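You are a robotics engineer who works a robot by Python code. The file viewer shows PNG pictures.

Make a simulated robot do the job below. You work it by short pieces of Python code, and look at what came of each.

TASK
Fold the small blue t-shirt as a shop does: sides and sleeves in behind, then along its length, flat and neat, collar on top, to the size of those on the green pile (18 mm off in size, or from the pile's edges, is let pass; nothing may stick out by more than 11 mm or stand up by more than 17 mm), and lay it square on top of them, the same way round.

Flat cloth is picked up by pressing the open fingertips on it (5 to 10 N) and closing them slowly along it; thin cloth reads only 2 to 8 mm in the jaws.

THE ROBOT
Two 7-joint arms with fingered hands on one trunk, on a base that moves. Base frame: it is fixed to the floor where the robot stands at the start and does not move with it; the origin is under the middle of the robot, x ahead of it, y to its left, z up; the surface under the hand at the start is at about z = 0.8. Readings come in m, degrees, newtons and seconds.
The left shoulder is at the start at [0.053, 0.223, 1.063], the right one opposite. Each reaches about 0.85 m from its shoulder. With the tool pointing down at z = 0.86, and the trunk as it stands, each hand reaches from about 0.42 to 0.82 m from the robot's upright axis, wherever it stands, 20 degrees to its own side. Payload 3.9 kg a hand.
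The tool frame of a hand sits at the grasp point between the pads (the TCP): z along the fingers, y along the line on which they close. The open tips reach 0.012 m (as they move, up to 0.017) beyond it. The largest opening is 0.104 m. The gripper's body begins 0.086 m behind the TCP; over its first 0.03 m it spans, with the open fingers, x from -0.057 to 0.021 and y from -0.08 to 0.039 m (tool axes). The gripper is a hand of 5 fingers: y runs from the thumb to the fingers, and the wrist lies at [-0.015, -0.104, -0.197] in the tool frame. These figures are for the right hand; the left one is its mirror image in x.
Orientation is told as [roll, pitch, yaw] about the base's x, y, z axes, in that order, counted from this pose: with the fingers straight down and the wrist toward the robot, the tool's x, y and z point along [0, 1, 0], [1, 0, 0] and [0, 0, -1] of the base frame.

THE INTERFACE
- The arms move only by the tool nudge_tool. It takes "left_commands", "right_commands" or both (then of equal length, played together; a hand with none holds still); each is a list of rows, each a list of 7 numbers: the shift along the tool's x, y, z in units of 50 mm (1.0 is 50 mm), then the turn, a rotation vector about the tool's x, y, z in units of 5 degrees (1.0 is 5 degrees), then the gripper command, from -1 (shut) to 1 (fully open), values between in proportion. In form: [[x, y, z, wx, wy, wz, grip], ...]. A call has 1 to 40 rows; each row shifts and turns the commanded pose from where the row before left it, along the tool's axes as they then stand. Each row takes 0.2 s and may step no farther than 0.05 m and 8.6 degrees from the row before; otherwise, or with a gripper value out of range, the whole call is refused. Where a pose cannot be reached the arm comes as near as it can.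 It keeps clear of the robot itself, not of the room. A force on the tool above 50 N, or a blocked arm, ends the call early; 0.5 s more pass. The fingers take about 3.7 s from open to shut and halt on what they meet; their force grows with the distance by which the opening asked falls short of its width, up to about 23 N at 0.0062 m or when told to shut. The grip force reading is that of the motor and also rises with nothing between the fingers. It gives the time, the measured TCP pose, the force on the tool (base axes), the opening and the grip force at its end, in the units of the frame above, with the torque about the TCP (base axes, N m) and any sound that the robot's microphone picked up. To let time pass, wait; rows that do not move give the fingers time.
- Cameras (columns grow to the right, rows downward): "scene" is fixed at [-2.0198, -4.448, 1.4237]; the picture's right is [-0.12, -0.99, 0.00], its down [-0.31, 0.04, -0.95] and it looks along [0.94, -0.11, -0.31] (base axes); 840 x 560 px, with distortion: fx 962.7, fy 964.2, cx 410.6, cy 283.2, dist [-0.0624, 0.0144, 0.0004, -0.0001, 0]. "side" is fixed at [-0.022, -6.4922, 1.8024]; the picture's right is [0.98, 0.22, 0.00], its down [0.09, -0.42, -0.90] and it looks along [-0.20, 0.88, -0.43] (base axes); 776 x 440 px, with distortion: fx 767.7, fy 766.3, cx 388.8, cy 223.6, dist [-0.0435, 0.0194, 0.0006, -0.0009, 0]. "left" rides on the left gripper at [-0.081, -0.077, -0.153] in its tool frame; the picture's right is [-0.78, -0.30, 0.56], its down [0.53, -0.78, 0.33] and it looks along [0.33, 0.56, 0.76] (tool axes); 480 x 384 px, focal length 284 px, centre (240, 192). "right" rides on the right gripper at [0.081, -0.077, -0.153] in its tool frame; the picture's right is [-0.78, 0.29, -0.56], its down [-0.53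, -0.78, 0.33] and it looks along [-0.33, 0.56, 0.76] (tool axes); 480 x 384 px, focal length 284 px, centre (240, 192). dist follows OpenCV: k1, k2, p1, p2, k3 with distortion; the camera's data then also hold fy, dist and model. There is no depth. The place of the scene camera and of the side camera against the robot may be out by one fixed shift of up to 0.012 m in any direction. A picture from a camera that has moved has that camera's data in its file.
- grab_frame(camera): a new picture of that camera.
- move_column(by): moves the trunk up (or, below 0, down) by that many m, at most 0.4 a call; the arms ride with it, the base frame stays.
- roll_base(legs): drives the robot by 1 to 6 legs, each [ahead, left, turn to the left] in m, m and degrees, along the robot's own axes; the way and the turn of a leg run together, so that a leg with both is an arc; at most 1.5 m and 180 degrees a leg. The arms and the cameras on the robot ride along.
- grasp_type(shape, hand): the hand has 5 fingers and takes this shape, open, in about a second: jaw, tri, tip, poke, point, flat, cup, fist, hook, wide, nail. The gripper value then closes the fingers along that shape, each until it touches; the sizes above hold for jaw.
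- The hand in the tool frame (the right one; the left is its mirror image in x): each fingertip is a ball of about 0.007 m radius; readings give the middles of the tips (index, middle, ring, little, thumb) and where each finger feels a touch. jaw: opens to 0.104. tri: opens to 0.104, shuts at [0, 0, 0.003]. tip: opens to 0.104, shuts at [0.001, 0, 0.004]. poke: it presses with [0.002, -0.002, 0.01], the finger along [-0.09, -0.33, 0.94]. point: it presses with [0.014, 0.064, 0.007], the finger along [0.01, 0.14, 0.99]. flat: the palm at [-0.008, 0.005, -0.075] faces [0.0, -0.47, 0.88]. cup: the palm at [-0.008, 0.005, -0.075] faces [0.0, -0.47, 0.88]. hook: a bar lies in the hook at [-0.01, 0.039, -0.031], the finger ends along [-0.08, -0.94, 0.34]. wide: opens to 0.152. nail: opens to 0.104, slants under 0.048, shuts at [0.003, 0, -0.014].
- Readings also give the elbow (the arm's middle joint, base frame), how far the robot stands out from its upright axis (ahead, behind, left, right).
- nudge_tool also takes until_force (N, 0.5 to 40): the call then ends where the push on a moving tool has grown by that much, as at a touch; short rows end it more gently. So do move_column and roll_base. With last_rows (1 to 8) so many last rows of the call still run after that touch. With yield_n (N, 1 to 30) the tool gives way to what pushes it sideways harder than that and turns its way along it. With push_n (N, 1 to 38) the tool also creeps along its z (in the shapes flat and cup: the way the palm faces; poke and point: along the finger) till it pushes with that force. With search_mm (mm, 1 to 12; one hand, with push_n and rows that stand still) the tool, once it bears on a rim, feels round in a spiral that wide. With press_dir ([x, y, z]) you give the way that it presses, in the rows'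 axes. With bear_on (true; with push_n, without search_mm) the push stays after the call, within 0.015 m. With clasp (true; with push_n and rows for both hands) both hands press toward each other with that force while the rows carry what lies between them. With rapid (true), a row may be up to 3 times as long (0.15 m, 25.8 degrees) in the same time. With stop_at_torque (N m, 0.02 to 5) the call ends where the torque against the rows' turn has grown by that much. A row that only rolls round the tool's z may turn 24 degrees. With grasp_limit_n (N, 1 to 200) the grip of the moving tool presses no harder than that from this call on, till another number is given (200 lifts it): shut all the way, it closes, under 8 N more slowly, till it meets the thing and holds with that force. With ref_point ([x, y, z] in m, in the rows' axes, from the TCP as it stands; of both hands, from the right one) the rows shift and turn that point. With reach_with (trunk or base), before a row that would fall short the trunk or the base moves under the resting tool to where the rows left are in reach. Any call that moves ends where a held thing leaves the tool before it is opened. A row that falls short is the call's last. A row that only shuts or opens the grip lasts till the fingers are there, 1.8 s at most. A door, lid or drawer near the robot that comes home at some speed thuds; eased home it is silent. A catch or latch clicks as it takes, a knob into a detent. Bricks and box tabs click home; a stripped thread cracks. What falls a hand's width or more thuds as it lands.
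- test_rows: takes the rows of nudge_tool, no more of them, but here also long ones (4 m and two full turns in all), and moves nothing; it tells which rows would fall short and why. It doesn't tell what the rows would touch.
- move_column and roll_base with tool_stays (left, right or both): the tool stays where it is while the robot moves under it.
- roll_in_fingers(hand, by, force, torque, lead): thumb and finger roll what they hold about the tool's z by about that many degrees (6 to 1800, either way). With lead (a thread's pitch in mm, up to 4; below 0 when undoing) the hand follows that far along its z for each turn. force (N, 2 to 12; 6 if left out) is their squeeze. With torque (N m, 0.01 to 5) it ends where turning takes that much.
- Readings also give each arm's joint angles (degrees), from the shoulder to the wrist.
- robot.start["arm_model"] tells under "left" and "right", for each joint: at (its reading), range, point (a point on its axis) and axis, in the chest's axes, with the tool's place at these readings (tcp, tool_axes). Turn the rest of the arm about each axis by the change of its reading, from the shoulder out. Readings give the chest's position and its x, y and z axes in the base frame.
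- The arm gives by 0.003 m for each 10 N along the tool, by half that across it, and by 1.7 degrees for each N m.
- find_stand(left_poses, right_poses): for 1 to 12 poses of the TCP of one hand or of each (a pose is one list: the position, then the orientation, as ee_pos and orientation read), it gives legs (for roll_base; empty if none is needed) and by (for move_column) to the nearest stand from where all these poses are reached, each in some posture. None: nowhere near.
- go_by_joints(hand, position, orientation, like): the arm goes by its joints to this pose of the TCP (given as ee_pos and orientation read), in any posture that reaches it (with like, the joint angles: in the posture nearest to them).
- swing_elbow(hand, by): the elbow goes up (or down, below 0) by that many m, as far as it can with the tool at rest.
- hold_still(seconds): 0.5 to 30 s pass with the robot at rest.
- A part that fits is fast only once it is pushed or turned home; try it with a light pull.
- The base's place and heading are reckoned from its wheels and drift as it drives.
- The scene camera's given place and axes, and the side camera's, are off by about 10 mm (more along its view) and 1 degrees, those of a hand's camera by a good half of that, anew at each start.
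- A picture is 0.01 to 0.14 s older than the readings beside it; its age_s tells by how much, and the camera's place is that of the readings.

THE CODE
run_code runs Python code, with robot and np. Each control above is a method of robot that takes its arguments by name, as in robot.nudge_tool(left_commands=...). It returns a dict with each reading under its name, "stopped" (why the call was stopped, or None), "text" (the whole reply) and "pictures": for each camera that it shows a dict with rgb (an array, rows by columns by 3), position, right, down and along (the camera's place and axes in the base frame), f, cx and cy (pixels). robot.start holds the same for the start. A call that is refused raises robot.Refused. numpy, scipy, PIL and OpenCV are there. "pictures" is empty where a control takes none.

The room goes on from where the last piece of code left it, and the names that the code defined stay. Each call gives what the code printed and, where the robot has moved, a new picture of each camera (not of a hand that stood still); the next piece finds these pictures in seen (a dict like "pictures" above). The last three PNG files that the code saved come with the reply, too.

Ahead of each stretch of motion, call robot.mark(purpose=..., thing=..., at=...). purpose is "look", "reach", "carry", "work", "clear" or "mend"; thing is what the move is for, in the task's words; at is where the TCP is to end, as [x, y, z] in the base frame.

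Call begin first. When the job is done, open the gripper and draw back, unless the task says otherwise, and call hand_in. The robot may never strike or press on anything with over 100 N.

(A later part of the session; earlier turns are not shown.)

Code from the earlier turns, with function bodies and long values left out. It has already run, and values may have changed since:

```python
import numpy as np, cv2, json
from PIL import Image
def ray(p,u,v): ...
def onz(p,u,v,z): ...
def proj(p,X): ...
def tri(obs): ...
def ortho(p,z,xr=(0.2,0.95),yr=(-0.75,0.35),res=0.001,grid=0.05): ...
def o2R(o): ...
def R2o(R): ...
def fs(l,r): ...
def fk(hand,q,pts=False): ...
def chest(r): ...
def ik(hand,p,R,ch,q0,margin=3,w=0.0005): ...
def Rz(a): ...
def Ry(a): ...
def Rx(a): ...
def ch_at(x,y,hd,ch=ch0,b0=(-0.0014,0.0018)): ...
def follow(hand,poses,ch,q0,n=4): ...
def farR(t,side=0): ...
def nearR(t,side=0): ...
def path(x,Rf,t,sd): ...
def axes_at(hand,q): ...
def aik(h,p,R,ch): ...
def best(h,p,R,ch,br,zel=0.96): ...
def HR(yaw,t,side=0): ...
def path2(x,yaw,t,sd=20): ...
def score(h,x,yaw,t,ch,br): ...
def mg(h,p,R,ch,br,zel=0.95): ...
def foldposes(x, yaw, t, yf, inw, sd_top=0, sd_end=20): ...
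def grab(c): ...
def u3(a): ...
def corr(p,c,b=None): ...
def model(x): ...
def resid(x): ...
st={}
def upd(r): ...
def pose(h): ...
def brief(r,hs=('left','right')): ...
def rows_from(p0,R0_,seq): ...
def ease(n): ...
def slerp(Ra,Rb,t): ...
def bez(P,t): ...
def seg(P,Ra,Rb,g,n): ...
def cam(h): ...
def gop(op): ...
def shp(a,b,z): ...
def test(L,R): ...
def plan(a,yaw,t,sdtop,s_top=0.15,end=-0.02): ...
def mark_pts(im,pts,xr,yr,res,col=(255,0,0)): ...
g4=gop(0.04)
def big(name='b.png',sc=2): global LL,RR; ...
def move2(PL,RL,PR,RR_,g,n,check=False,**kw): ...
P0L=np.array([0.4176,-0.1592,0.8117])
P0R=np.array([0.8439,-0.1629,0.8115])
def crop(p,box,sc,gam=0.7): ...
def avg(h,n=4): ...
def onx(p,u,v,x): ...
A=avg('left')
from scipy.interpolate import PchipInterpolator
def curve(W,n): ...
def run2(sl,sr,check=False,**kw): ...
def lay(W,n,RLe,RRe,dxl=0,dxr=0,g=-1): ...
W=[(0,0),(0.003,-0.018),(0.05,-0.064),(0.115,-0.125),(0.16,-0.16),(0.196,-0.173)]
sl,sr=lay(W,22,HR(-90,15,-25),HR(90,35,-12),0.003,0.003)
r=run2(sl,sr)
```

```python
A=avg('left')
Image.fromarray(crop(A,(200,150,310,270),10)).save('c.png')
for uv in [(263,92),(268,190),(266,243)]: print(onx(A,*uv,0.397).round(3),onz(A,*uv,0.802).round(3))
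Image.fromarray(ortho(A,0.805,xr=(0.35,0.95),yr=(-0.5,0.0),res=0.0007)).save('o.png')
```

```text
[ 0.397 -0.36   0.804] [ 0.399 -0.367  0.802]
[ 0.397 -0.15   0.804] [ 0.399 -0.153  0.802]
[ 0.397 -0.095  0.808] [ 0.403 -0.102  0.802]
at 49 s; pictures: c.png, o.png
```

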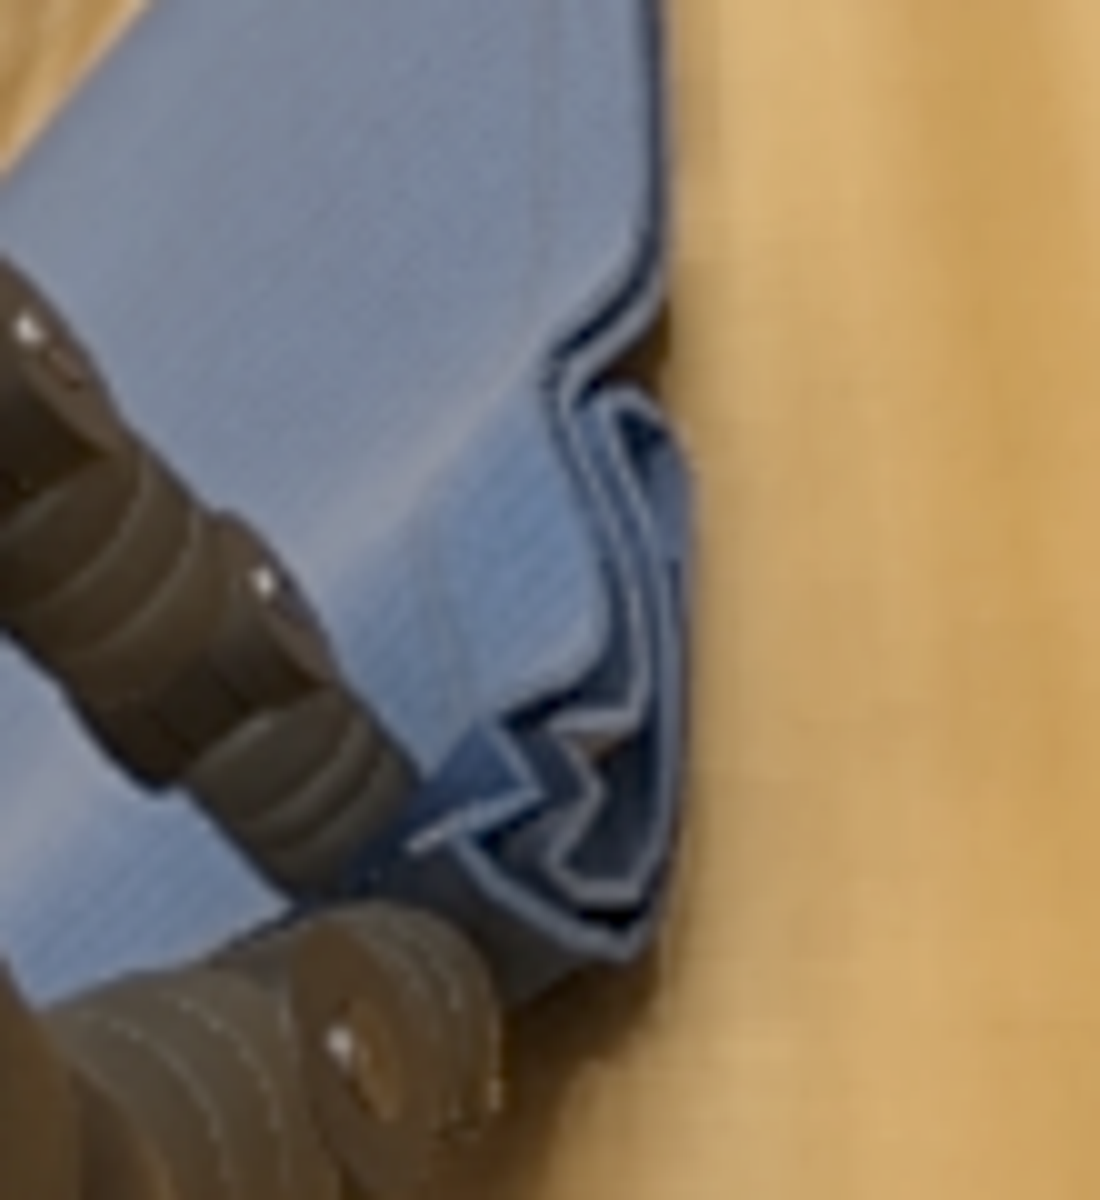

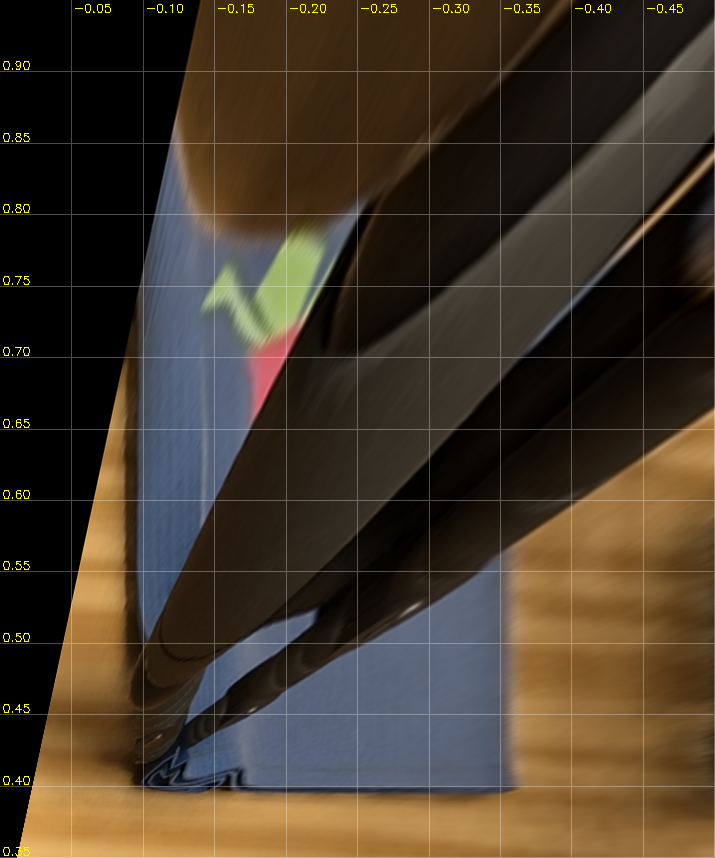

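```python
pl,Rl=pose('left');pr,Rr=pose('right')
robot.mark(purpose="clear",thing="small blue t-shirt",at=(pl+[0,0.012,0.002]).round(3).tolist())
g=gop(0.028)
T=[0.1,0.3,0.55,0.8,1,1]
r=run2([(pl+np.array([0,0.012,0.002])*t,Rl,g) for t in T],[(pr+np.array([0,0.012,0.0])*t,Rr,g) for t in T])
big()
```

```text
t 50.9 stopped None
  left [0.4174, -0.0871, 0.8225] [14.8, -25.2, -89.8] F [1.1, -0.1, 0.2] op 0.0296 gf 0.1 q [67.2, 29.9, -64.7, 93.6, 118.3, -64.4, -79.5] el [0.092, 0.18, 0.917]
  right [0.8469, -0.0904, 0.8196] [-34.9, 12.3, 90.0] F [-0.8, 1.3, 0.9] op 0.03 gf 0.1 q [85.3, 22.0, -63.3, 39.4, 62.6, -53.8, -56.5] el [0.528, -0.37, 1.0]
  | left_touch: [-, -, -, -, [-0.0041, -0.0258, 0.0118]]
  | left joints allow a turn about the tool's z of: [130.0, -50.0]
  | right joints allow a turn about the tool's z of: [120.0, -10.0]
at 51 s; pictures: scene, right, left, side, b.png
```

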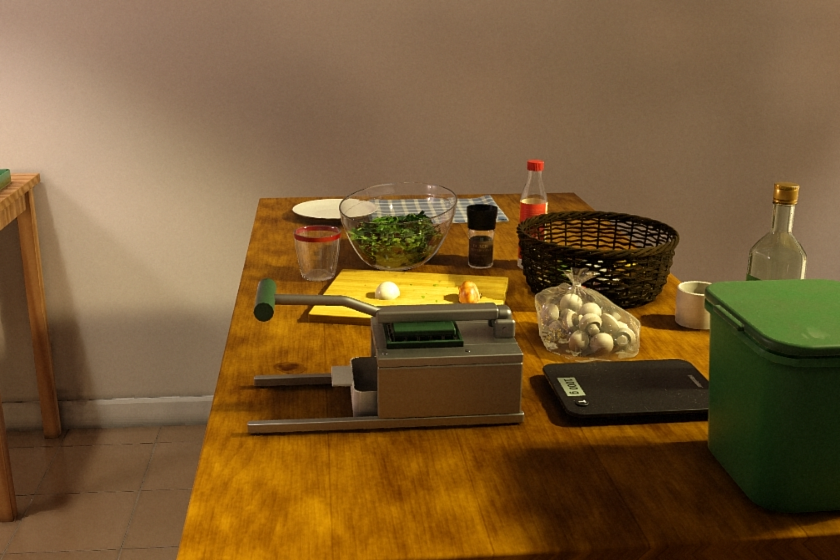

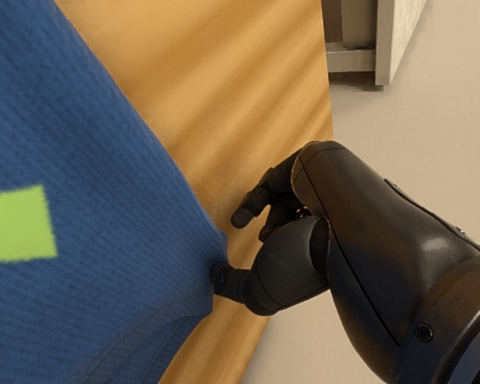

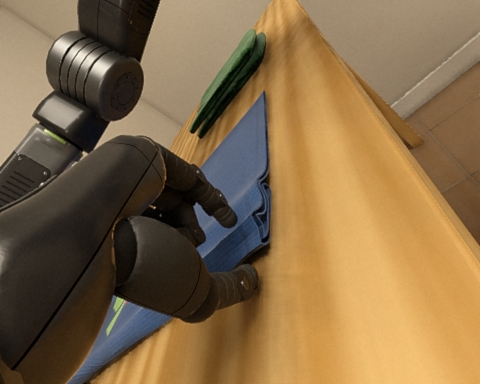

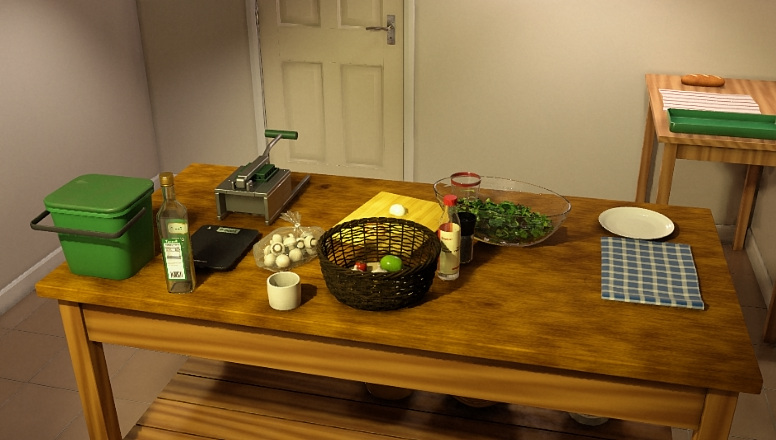

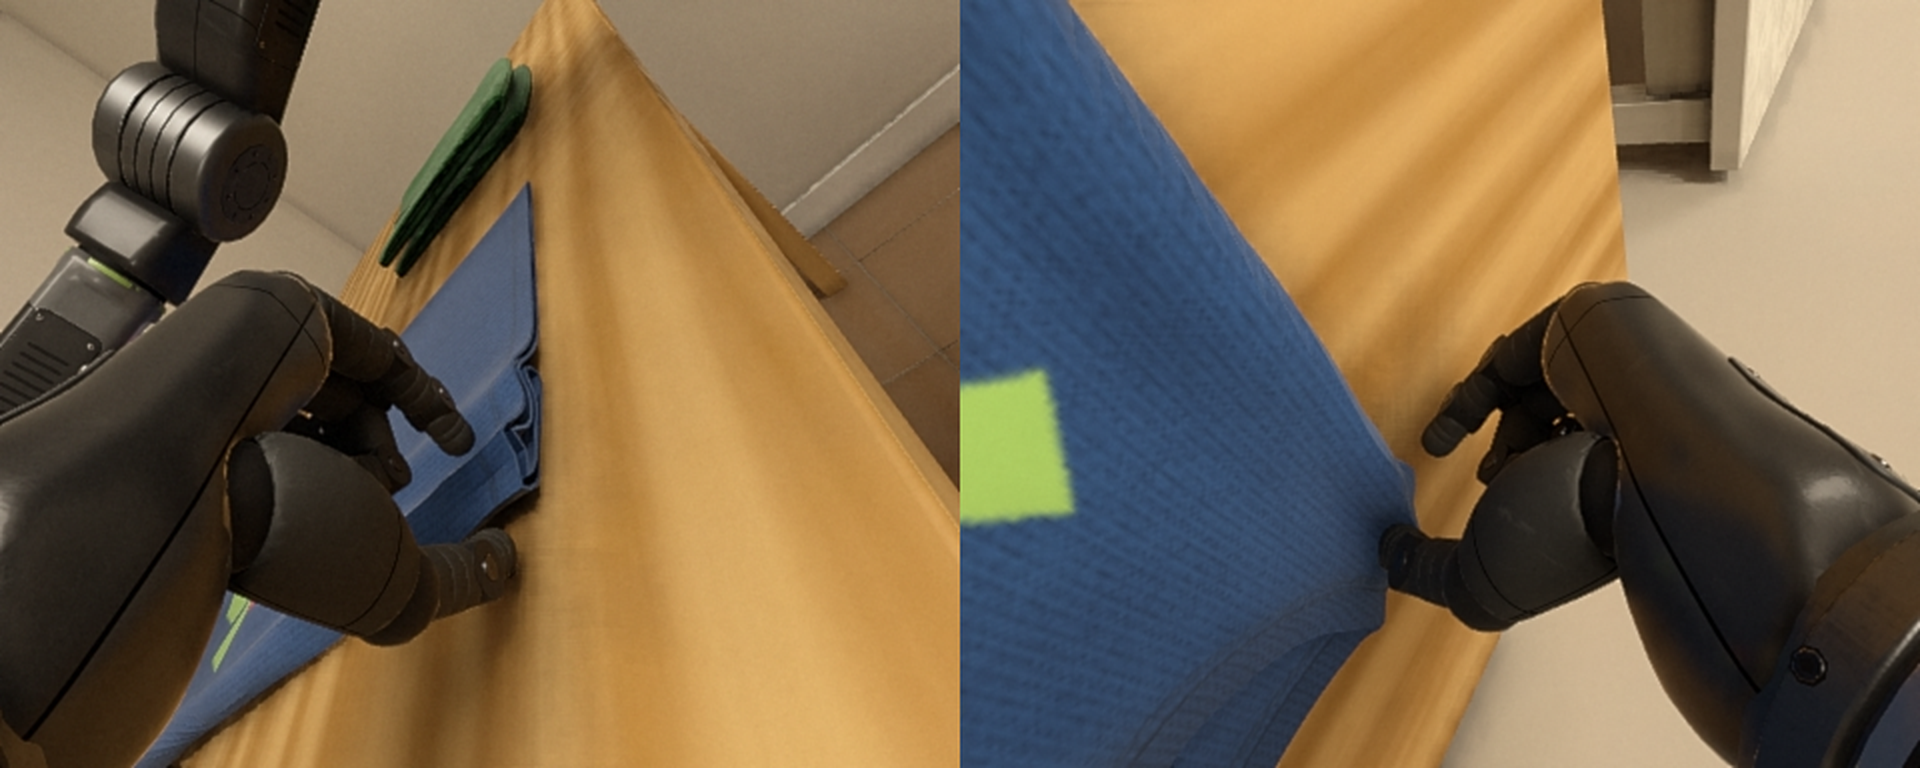

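```python
pl,Rl=pose('left');pr,Rr=pose('right')
robot.mark(purpose="reach",thing="small blue t-shirt, right side fold line",at=[0.42,-0.2,0.96])
r=move2([pl+[0,0.005,0.11],[0.42,-0.19,0.96]],HR(-90,15,-5),[pr+[0,0.0,0.11],[0.80,-0.24,0.98]],HR(90,25,0),gop(0.03),12)
big()
def both(z=0.806,xr=(0.33,0.95),yr=(-0.55,0.0),res=0.0007,name='o.png',grid=0.05):
    Image.fromarray(np.hstack([ortho(LL,z,xr,yr,res,grid),ortho(RR,z,xr,yr,res,grid)])).save(name)
both()
```

```text
t 53.9 stopped None
  left [0.42, -0.1908, 0.9594] [15.2, -4.6, -90.2] F [0.6, -0.4, -0.8] op 0.0296 gf 0.1 q [96.1, 14.8, -71.8, 103.2, 105.6, -65.8, -41.8] el [0.194, 0.15, 1.054]
  right [0.8004, -0.2411, 0.9786] [-25.3, 0.1, 90.4] F [-0.7, 1.0, 0.5] op 0.0315 gf 0.0 q [89.2, 52.4, -53.0, 72.7, 82.7, -72.9, -49.3] el [0.533, -0.54, 1.039]
  | left joints allow a turn about the tool's z of: [150.0, -180.0]
  | right joints allow a turn about the tool's z of: [140.0, -60.0]
at 54 s; pictures: scene, right, left, side, b.png, o.png
```

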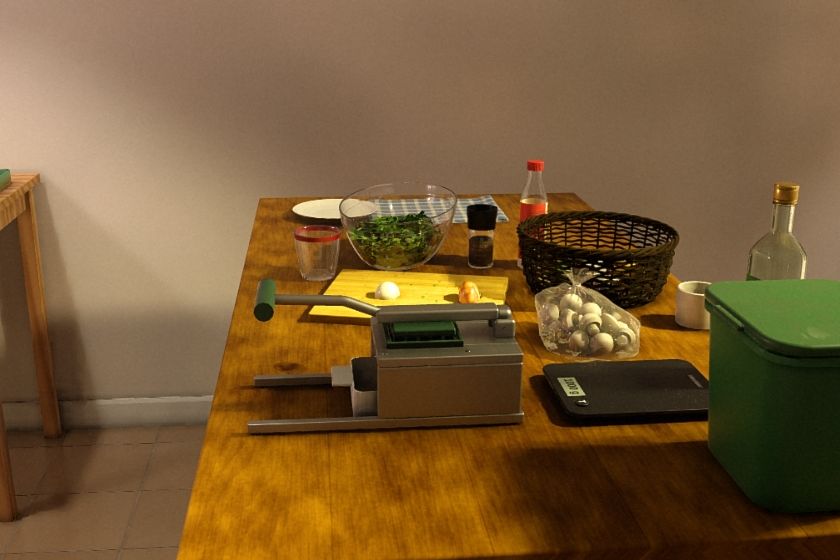

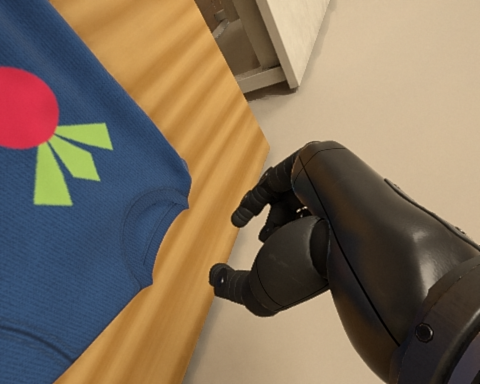

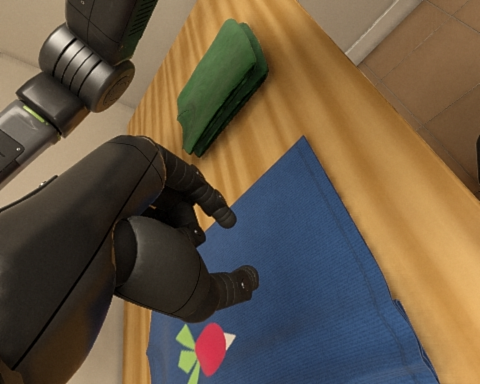

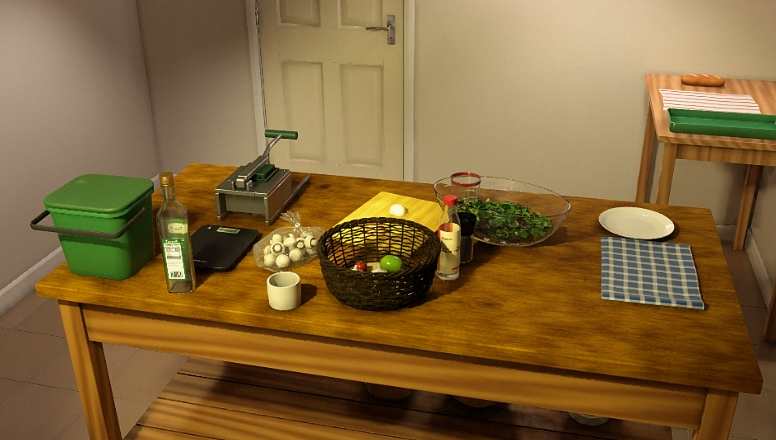

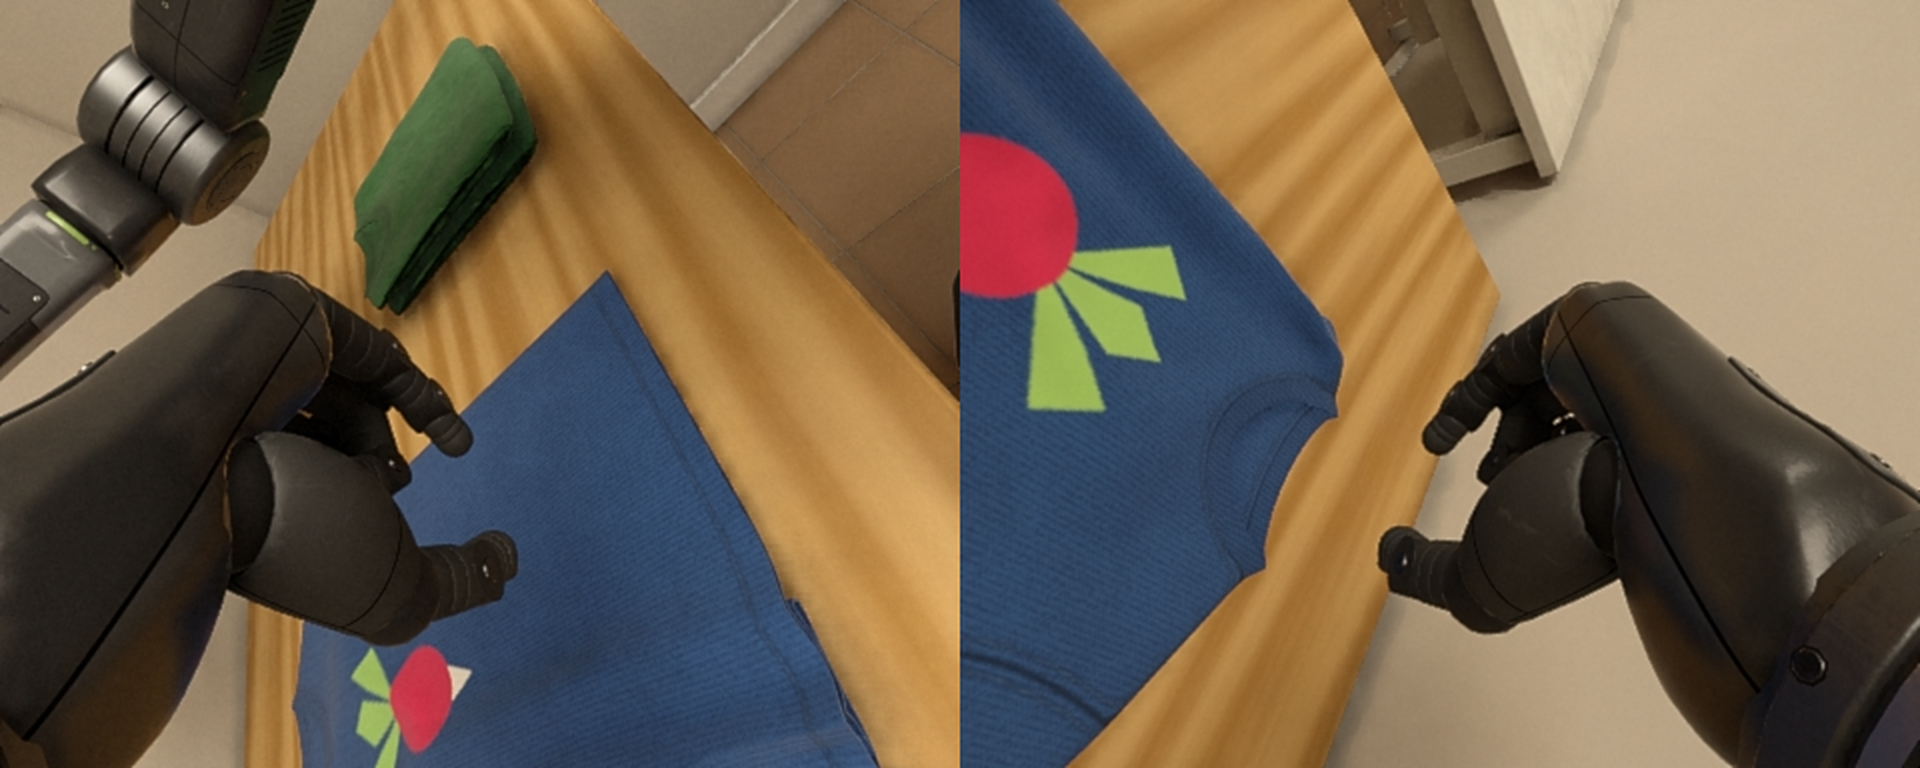

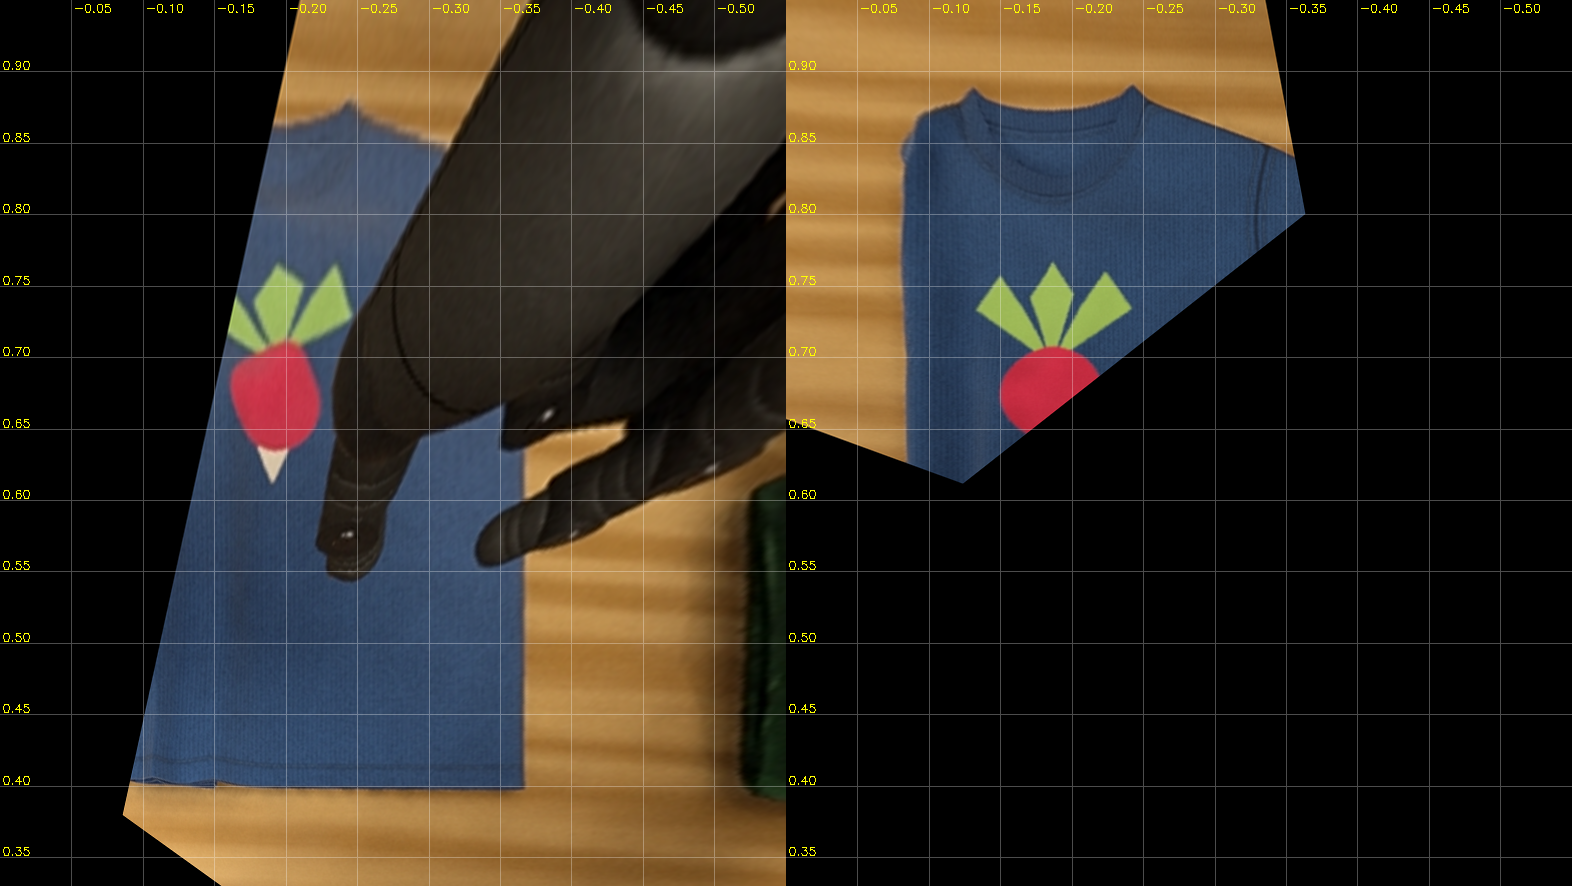

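```python
def plan2(x,yaw,t,s0,stop,send):
    f=lambda sd:HR(yaw,t,sd)
    return [([x,-0.287,0.86],f(s0),g4),([x,-0.287,0.812],f(s0),g4),([x,-0.2,0.9],f((s0+stop)/2),g4),([x,-0.095,0.985],f(stop),g4),([x,-0.2,0.87],f((stop+send)/2),g4),([x,-0.28,0.819],f(send),g4),([x,-0.292,0.822],f(send),g4),([x,-0.29,0.92],f(send/2),g4)]
for sl_,sr_ in [(20,20),(12,20),(5,15)]:
    print(sl_,sr_,test(plan2(0.418,-90,15,0,0,sl_),plan2(0.843,90,33,0.6,0,sr_)))
ch=chest(st)
print([mg('left',p,R,ch,-1) for p,R,g in plan2(0.418,-90,15,0,0,20)],[mg('right',p,R,ch,-1) for p,R,g in plan2(0.843,90,33,0,0,20)])
```

```text
20 20 every row is in reach
12 20 every row is in reach
5 15 every row is in reach
[23, 24, 36, 44, 31, -1, -1, 18] [69, 68, 63, 44, 65, 53, 51, 65]
at 54 s; pictures: scene, side
```

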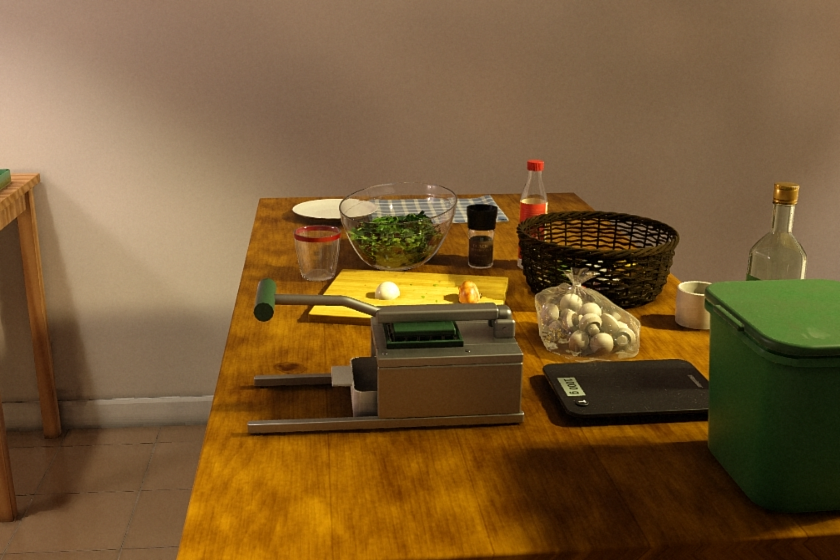

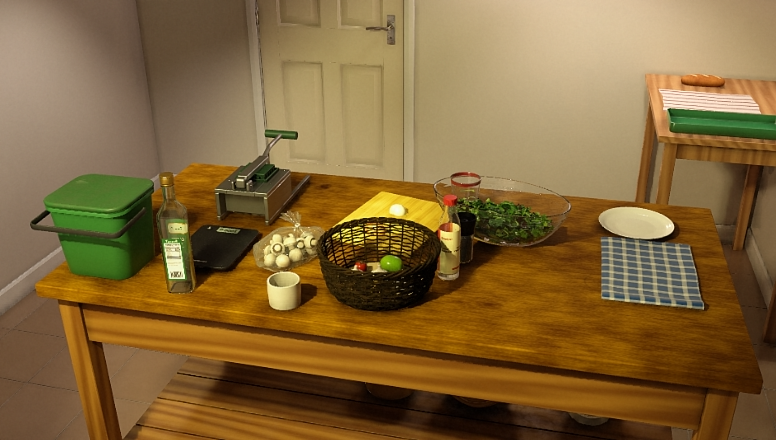

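```python
print(st['left_fingertips'],st['right_fingertips'])
g3=gop(0.034)
robot.mark(purpose="reach",thing="small blue t-shirt, right side fold line",at=[0.418,-0.287,0.813])
r=move2([[0.418,-0.287,0.91],[0.418,-0.287,0.817]],HR(-90,15,-0.2),[[0.842,-0.287,0.91],[0.841,-0.287,0.817]],HR(90,30,0.8),g3,12)
print(st['left_fingertips'],st['right_fingertips'])
big();both(0.803)
```

```text
[[0.0007, 0.022, 0.004], [0.0084, -0.0046, -0.0472], [0.0244, -0.0074, -0.0561], [0.037, -0.0079, -0.0609], [-0.0002, -0.0234, 0.0029]] [[0.0006, 0.0218, 0.0036], [-0.0095, -0.0033, -0.047], [-0.0254, -0.0077, -0.0563], [-0.0356, -0.0081, -0.0624], [-0.0005, -0.0232, 0.0029]]
t 57.4 stopped None
  left [0.4181, -0.2869, 0.8171] [14.9, -0.6, -90.2] F [-0.1, -0.4, -0.7] op 0.0329 gf 0.0 q [87.5, 1.7, -88.9, 102.1, 83.9, -53.2, -30.9] el [0.237, 0.088, 0.999]
  right [0.8401, -0.2866, 0.817] [-29.7, -0.9, 89.8] F [-0.6, 1.1, 0.7] op 0.0348 gf 0.2 q [69.0, 56.6, -52.6, 68.8, 86.5, -50.4, -64.5] el [0.51, -0.574, 0.977]
  | left joints allow a turn about the tool's z of: [80.0, -110.0]
  | right joints allow a turn about the tool's z of: [220.0, -70.0]
[[-0.0005, 0.0241, 0.0043], [0.0084, -0.0046, -0.0472], [0.0244, -0.0074, -0.0561], [0.037, -0.0079, -0.0609], [-0.0005, -0.025, 0.0028]] [[0.0, 0.0227, 0.004], [-0.0095, -0.0033, -0.047], [-0.0254, -0.0077, -0.0563], [-0.0356, -0.0081, -0.0624], [-0.0002, -0.0249, 0.0027]]
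at 57 s; pictures: scene, right, left, side, b.png, o.png
```

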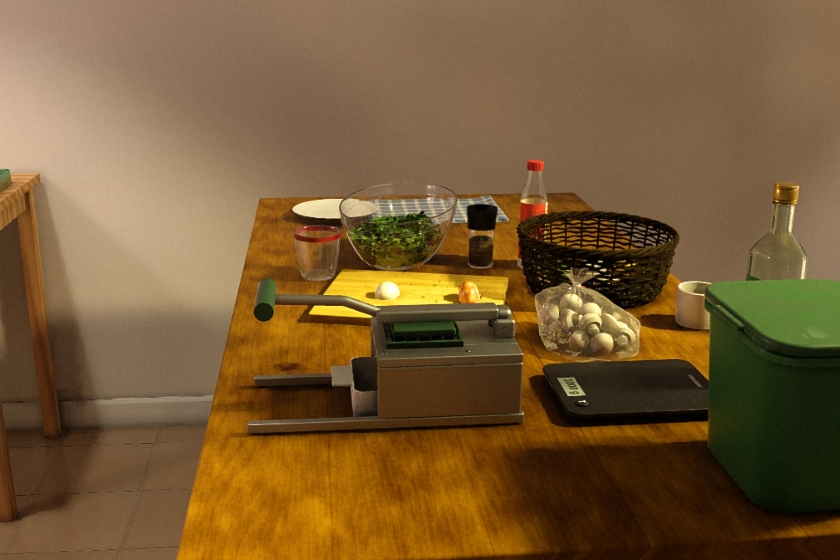

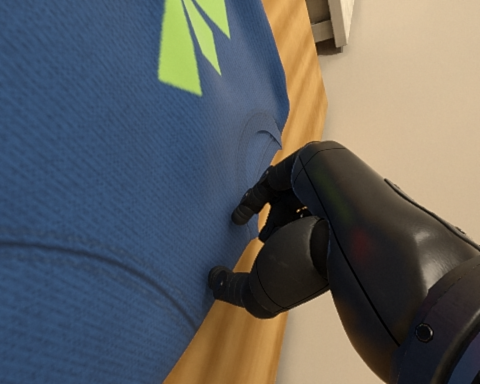

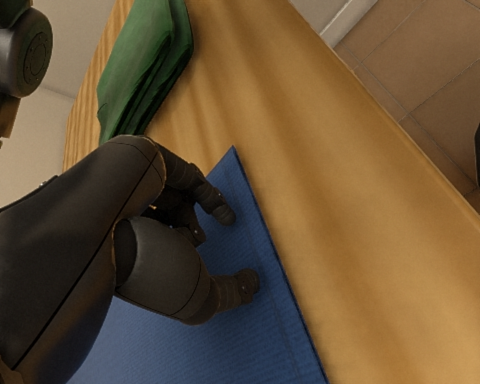

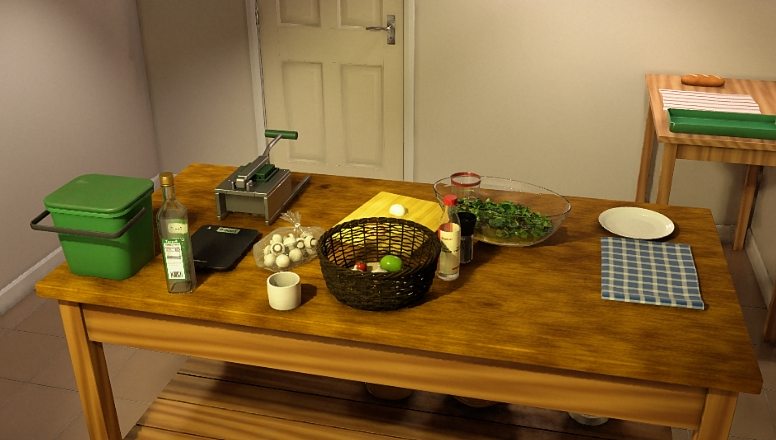

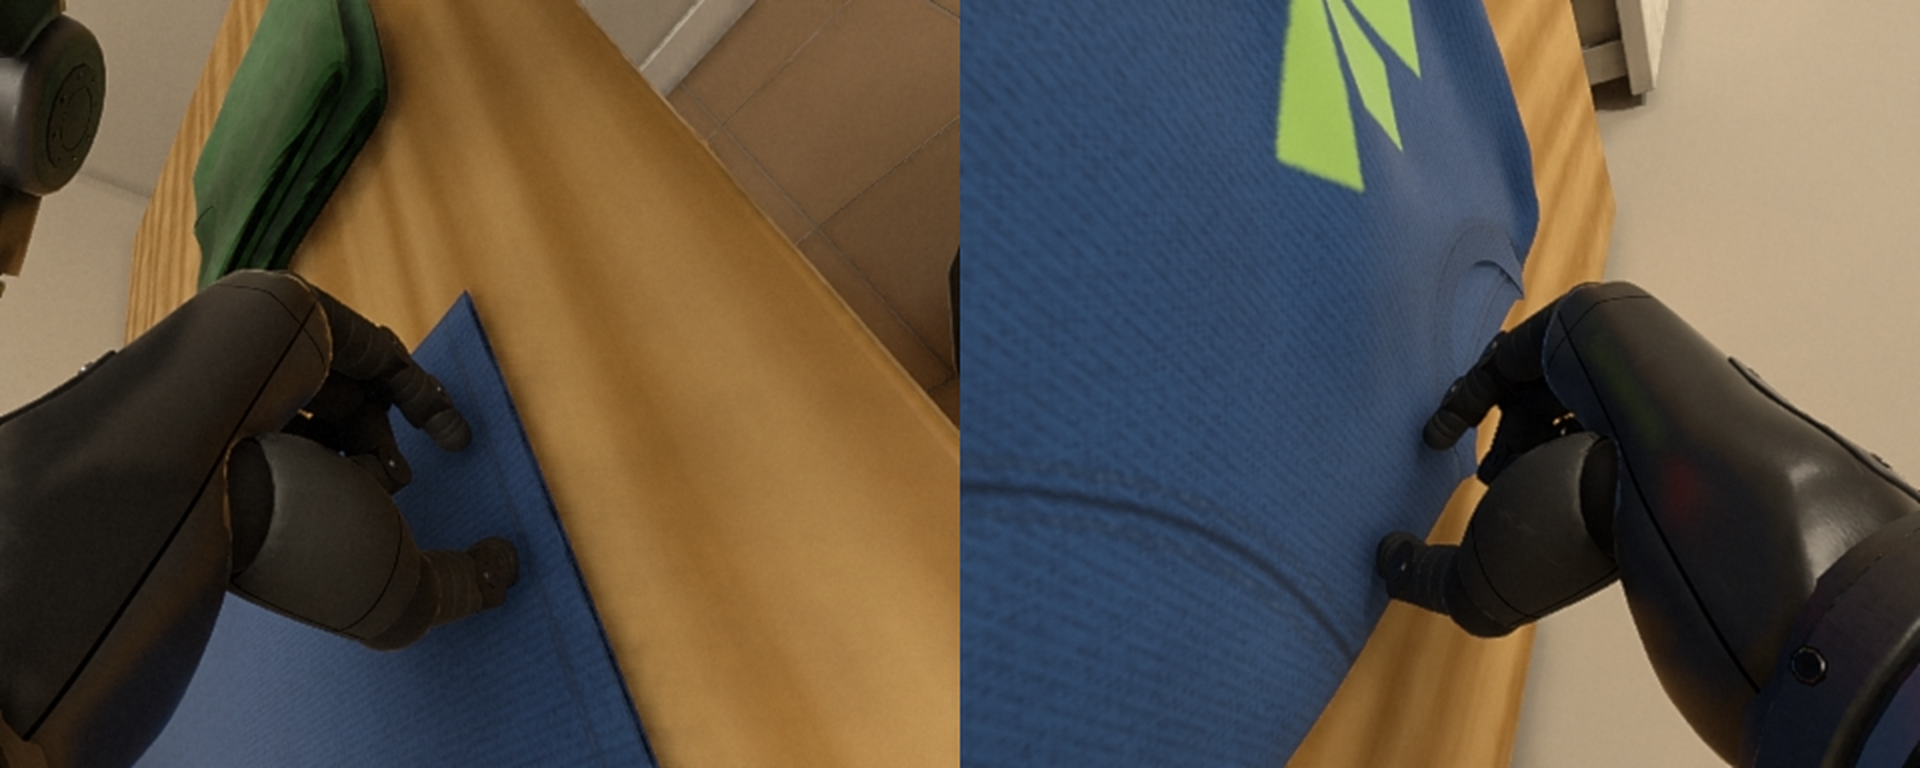

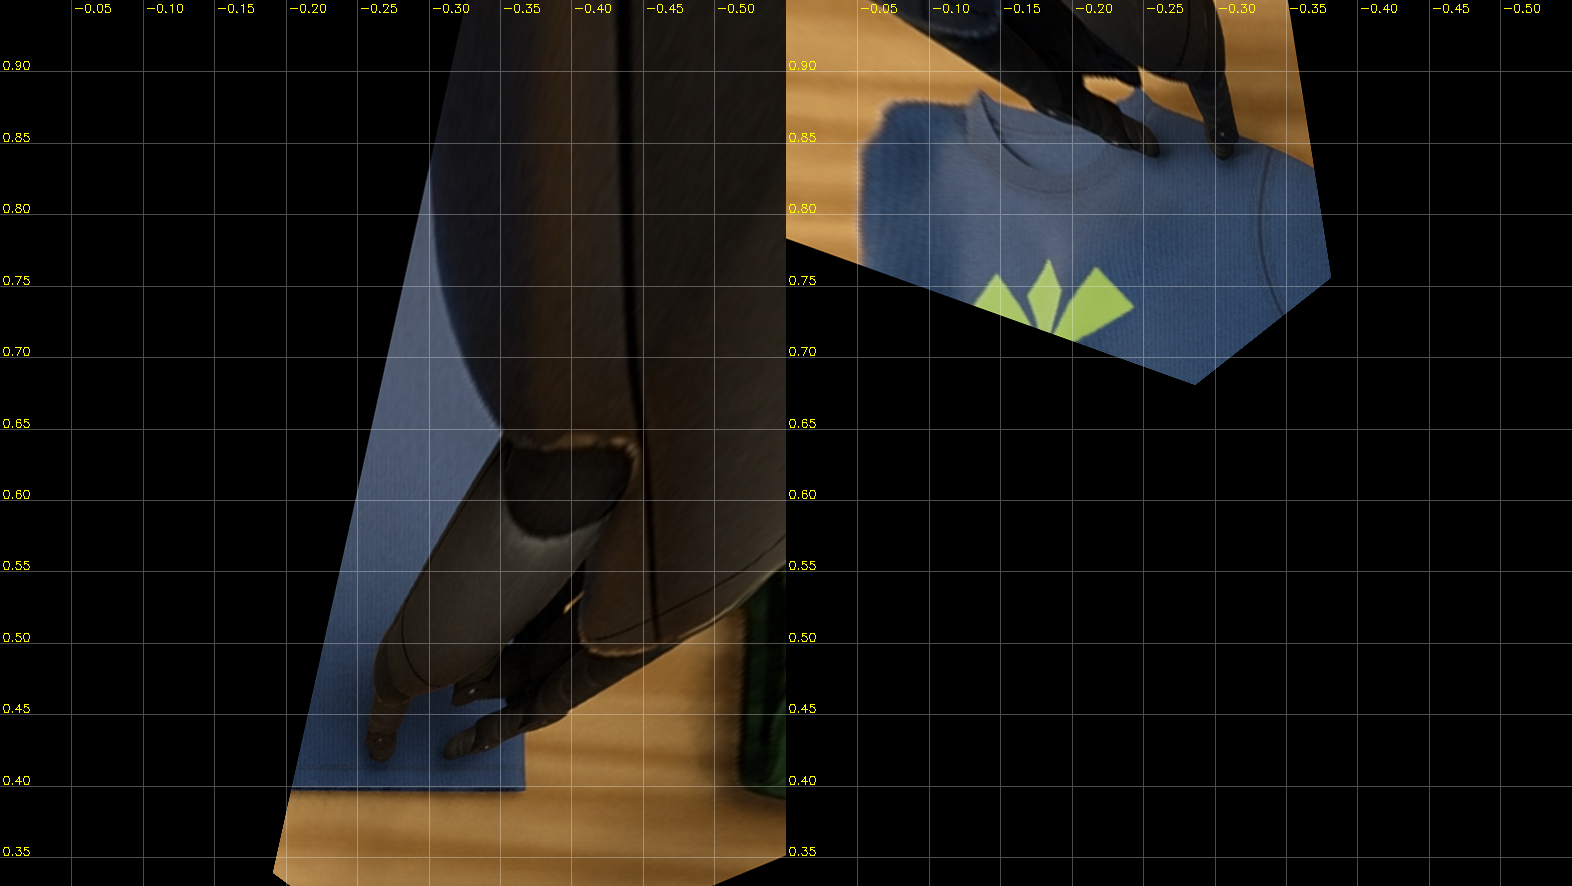

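```python
robot.mark(purpose="work",thing="small blue t-shirt, pinch the right side fold",at=[0.418,-0.287,0.812])
cm={}
for h in ('left','right'):
    p,R=pose(h)
    cm[h]=rows_from(p,R,[(p-[0,0,0.002],R,g3),(p-[0,0,0.004],R,g3)]+[(p-[0,0,0.004],R,g3)]*4)
r=robot.nudge_tool(left_commands=cm['left'],right_commands=cm['right'],push_n=8);brief(r)
if min(r['left_contact_force'][2],r['right_contact_force'][2])>4:
    rw=[[0,0,0,0,0,0,float(g)] for g in list(np.linspace(g3,-1,8)[1:])+[-1]]
    r=robot.nudge_tool(left_commands=rw,right_commands=rw,push_n=8);brief(r);print(r['left_fingertips'],r['right_fingertips'])
big()
```

```text
t 59.1 stopped None
  left [0.4183, -0.2871, 0.8127] [15.3, -0.7, -90.2] F [-1.6, 0.4, 8.1] op 0.0319 gf 0.1 q [86.9, 1.6, -89.2, 101.7, 83.1, -52.7, -31.3] el [0.237, 0.087, 0.996]
  right [0.8426, -0.2867, 0.8126] [-30.0, -0.9, 89.8] F [-2.6, 0.9, 7.6] op 0.0308 gf 0.1 q [68.7, 55.8, -52.4, 67.1, 86.6, -49.9, -65.8] el [0.511, -0.57, 0.974]
  | left_touch: [-, -, -, -, [-0.0033, -0.0282, 0.0122]]
  | right_touch: [-, -, -, -, [0.0018, -0.0288, 0.0117]]
  | left joints allow a turn about the tool's z of: [80.0, -110.0]
  | right joints allow a turn about the tool's z of: [220.0, -60.0]
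t 62.3 stopped None
  left [0.42, -0.2873, 0.8118] [15.4, -0.8, -90.1] F [-0.2, 0.2, 9.9] op 0.0082 gf 22.8 q [86.6, 1.5, -89.2, 101.4, 83.1, -52.6, -31.6] el [0.237, 0.087, 0.994]
  right [0.8436, -0.2846, 0.8119] [-30.0, -1.4, 89.9] F [-1.4, 1.9, 8.6] op 0.0084 gf 23.4 q [68.5, 55.5, -52.2, 66.7, 87.2, -49.5, -66.4] el [0.511, -0.569, 0.973]
  | right_touch: [[0.0036, 0.0085, 0.0108], -, -, -, -]
  | left joints allow a turn about the tool's z of: [80.0, -110.0]
  | right joints allow a turn about the tool's z of: [220.0, -60.0]
[[-0.0016, 0.0074, 0.0016], [0.0086, -0.0023, -0.0577], [0.0246, -0.0052, -0.0651], [0.0362, -0.0067, -0.0699], [0.0001, -0.0081, 0.0013]] [[0.0016, 0.0077, 0.0023], [-0.0082, -0.0023, -0.0592], [-0.0247, -0.0061, -0.0651], [-0.0367, -0.006, -0.0693], [-0.0002, -0.0073, 0.0007]]
at 62 s; pictures: scene, right, left, side, b.png
```

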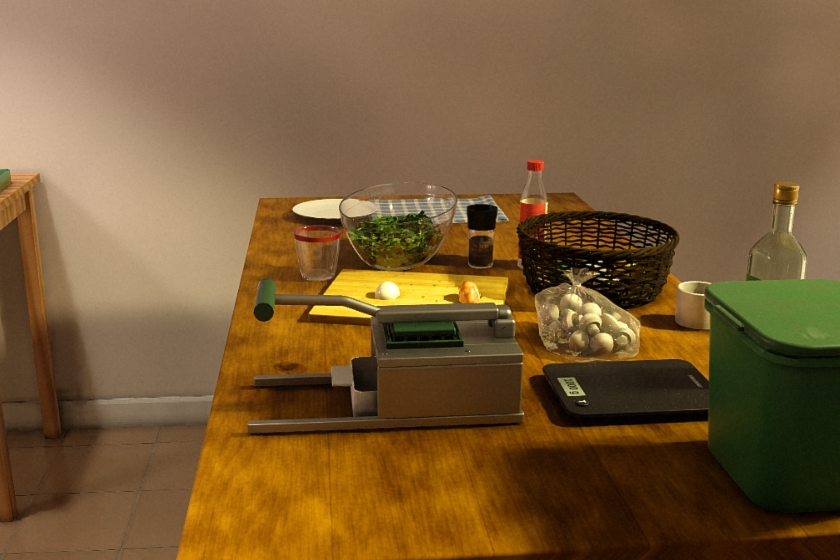

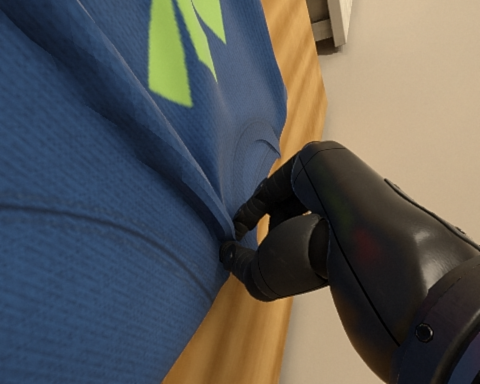

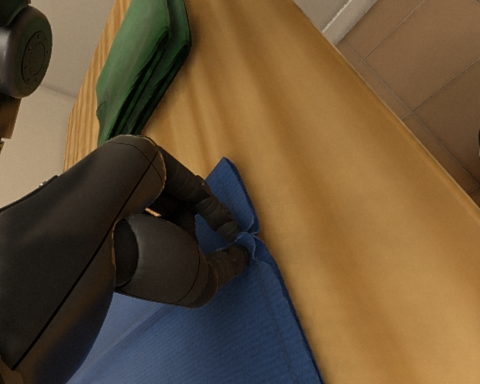

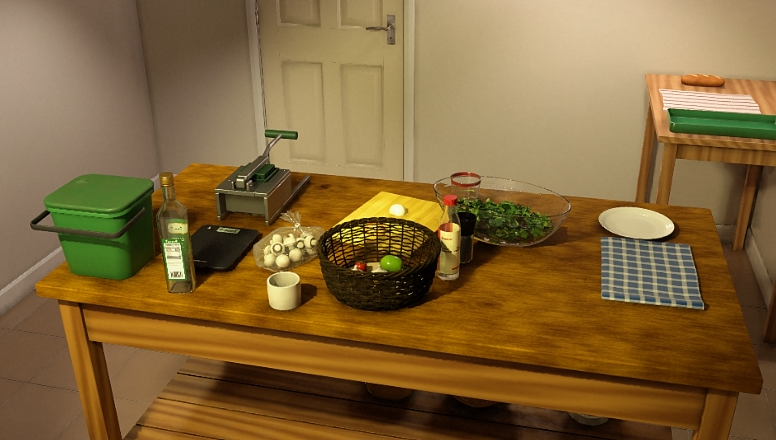

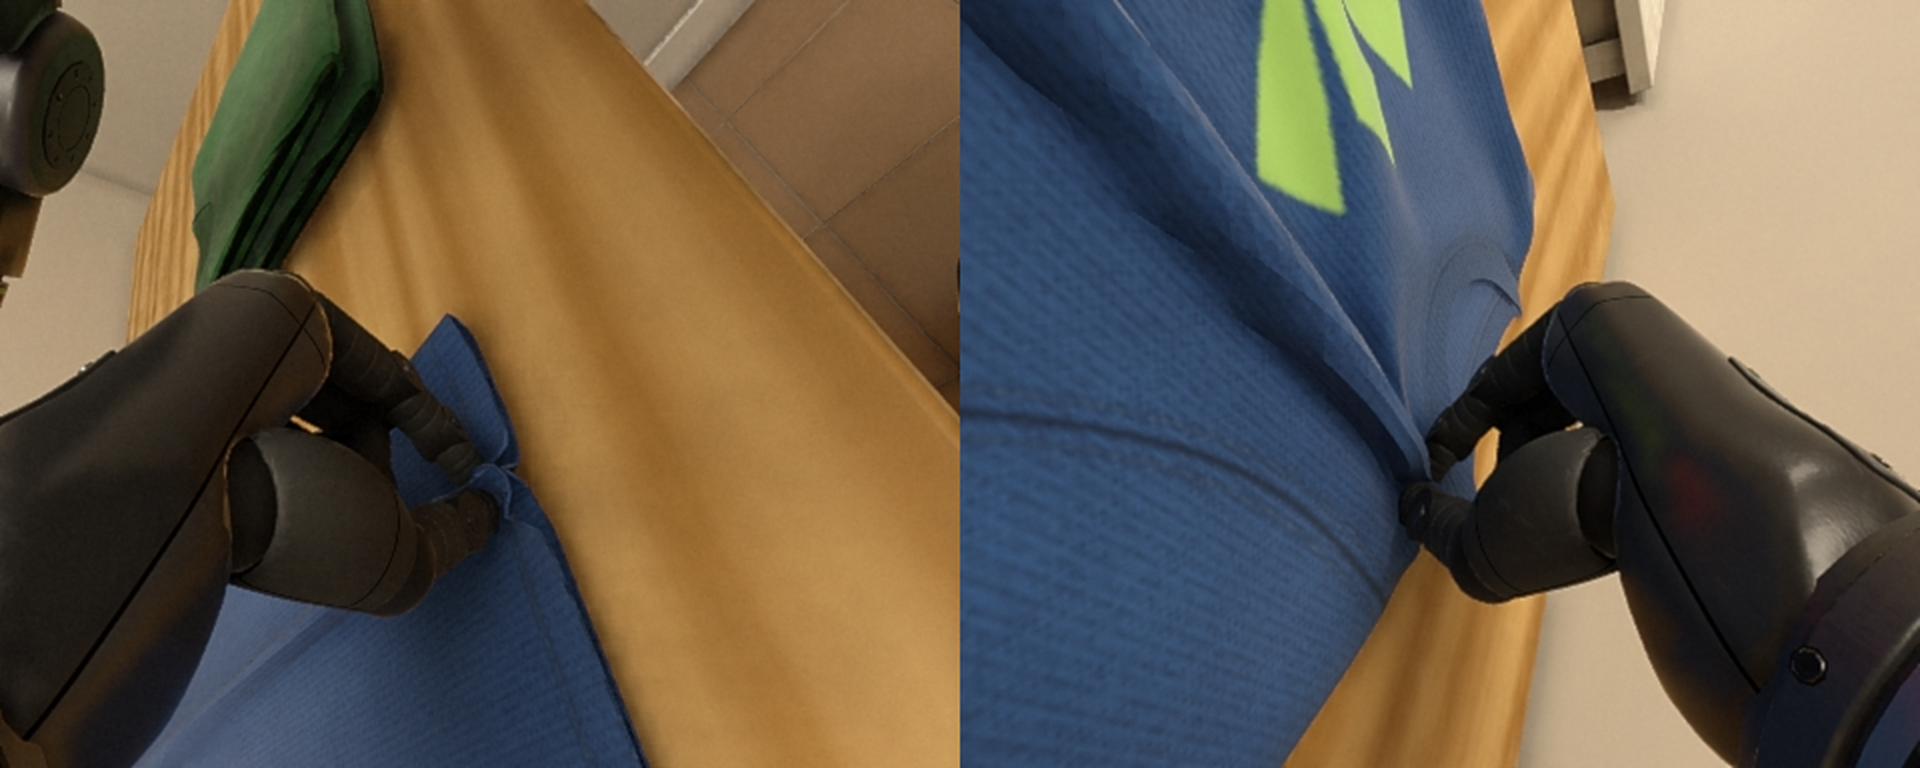

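```python
P0L=np.array(st['left_ee_pos']);P0R=np.array(st['right_ee_pos']);P0R[1]=-0.286
robot.mark(purpose="work",thing="small blue t-shirt, fold the right side and sleeve in behind",at=[0.418,-0.10,0.98])
r=move2([P0L+[-0.001,0.012,0.035],P0L+[-0.003,0.075,0.088]],HR(-90,15,0),[P0R+[0.001,0.012,0.035],P0R+[0.001,0.075,0.088]],HR(90,31,3),-1,10)
big()
```

```text
t 64.8 stopped None
  left [0.417, -0.2123, 0.8955] [14.7, 0.4, -90.1] F [0.8, -0.5, -0.8] op 0.0063 gf 22.6 q [93.4, 11.3, -79.2, 105.2, 96.3, -62.6, -37.6] el [0.208, 0.135, 1.037]
  right [0.8452, -0.2124, 0.8943] [-30.7, -2.3, 89.9] F [-1.4, 0.7, 0.5] op 0.0059 gf 10.6 q [80.1, 47.7, -53.1, 65.3, 79.0, -57.2, -56.7] el [0.532, -0.518, 1.0]
  | left joints allow a turn about the tool's z of: [150.0, -180.0]
  | right joints allow a turn about the tool's z of: [190.0, -50.0]
at 65 s; pictures: scene, right, left, side, b.png
```

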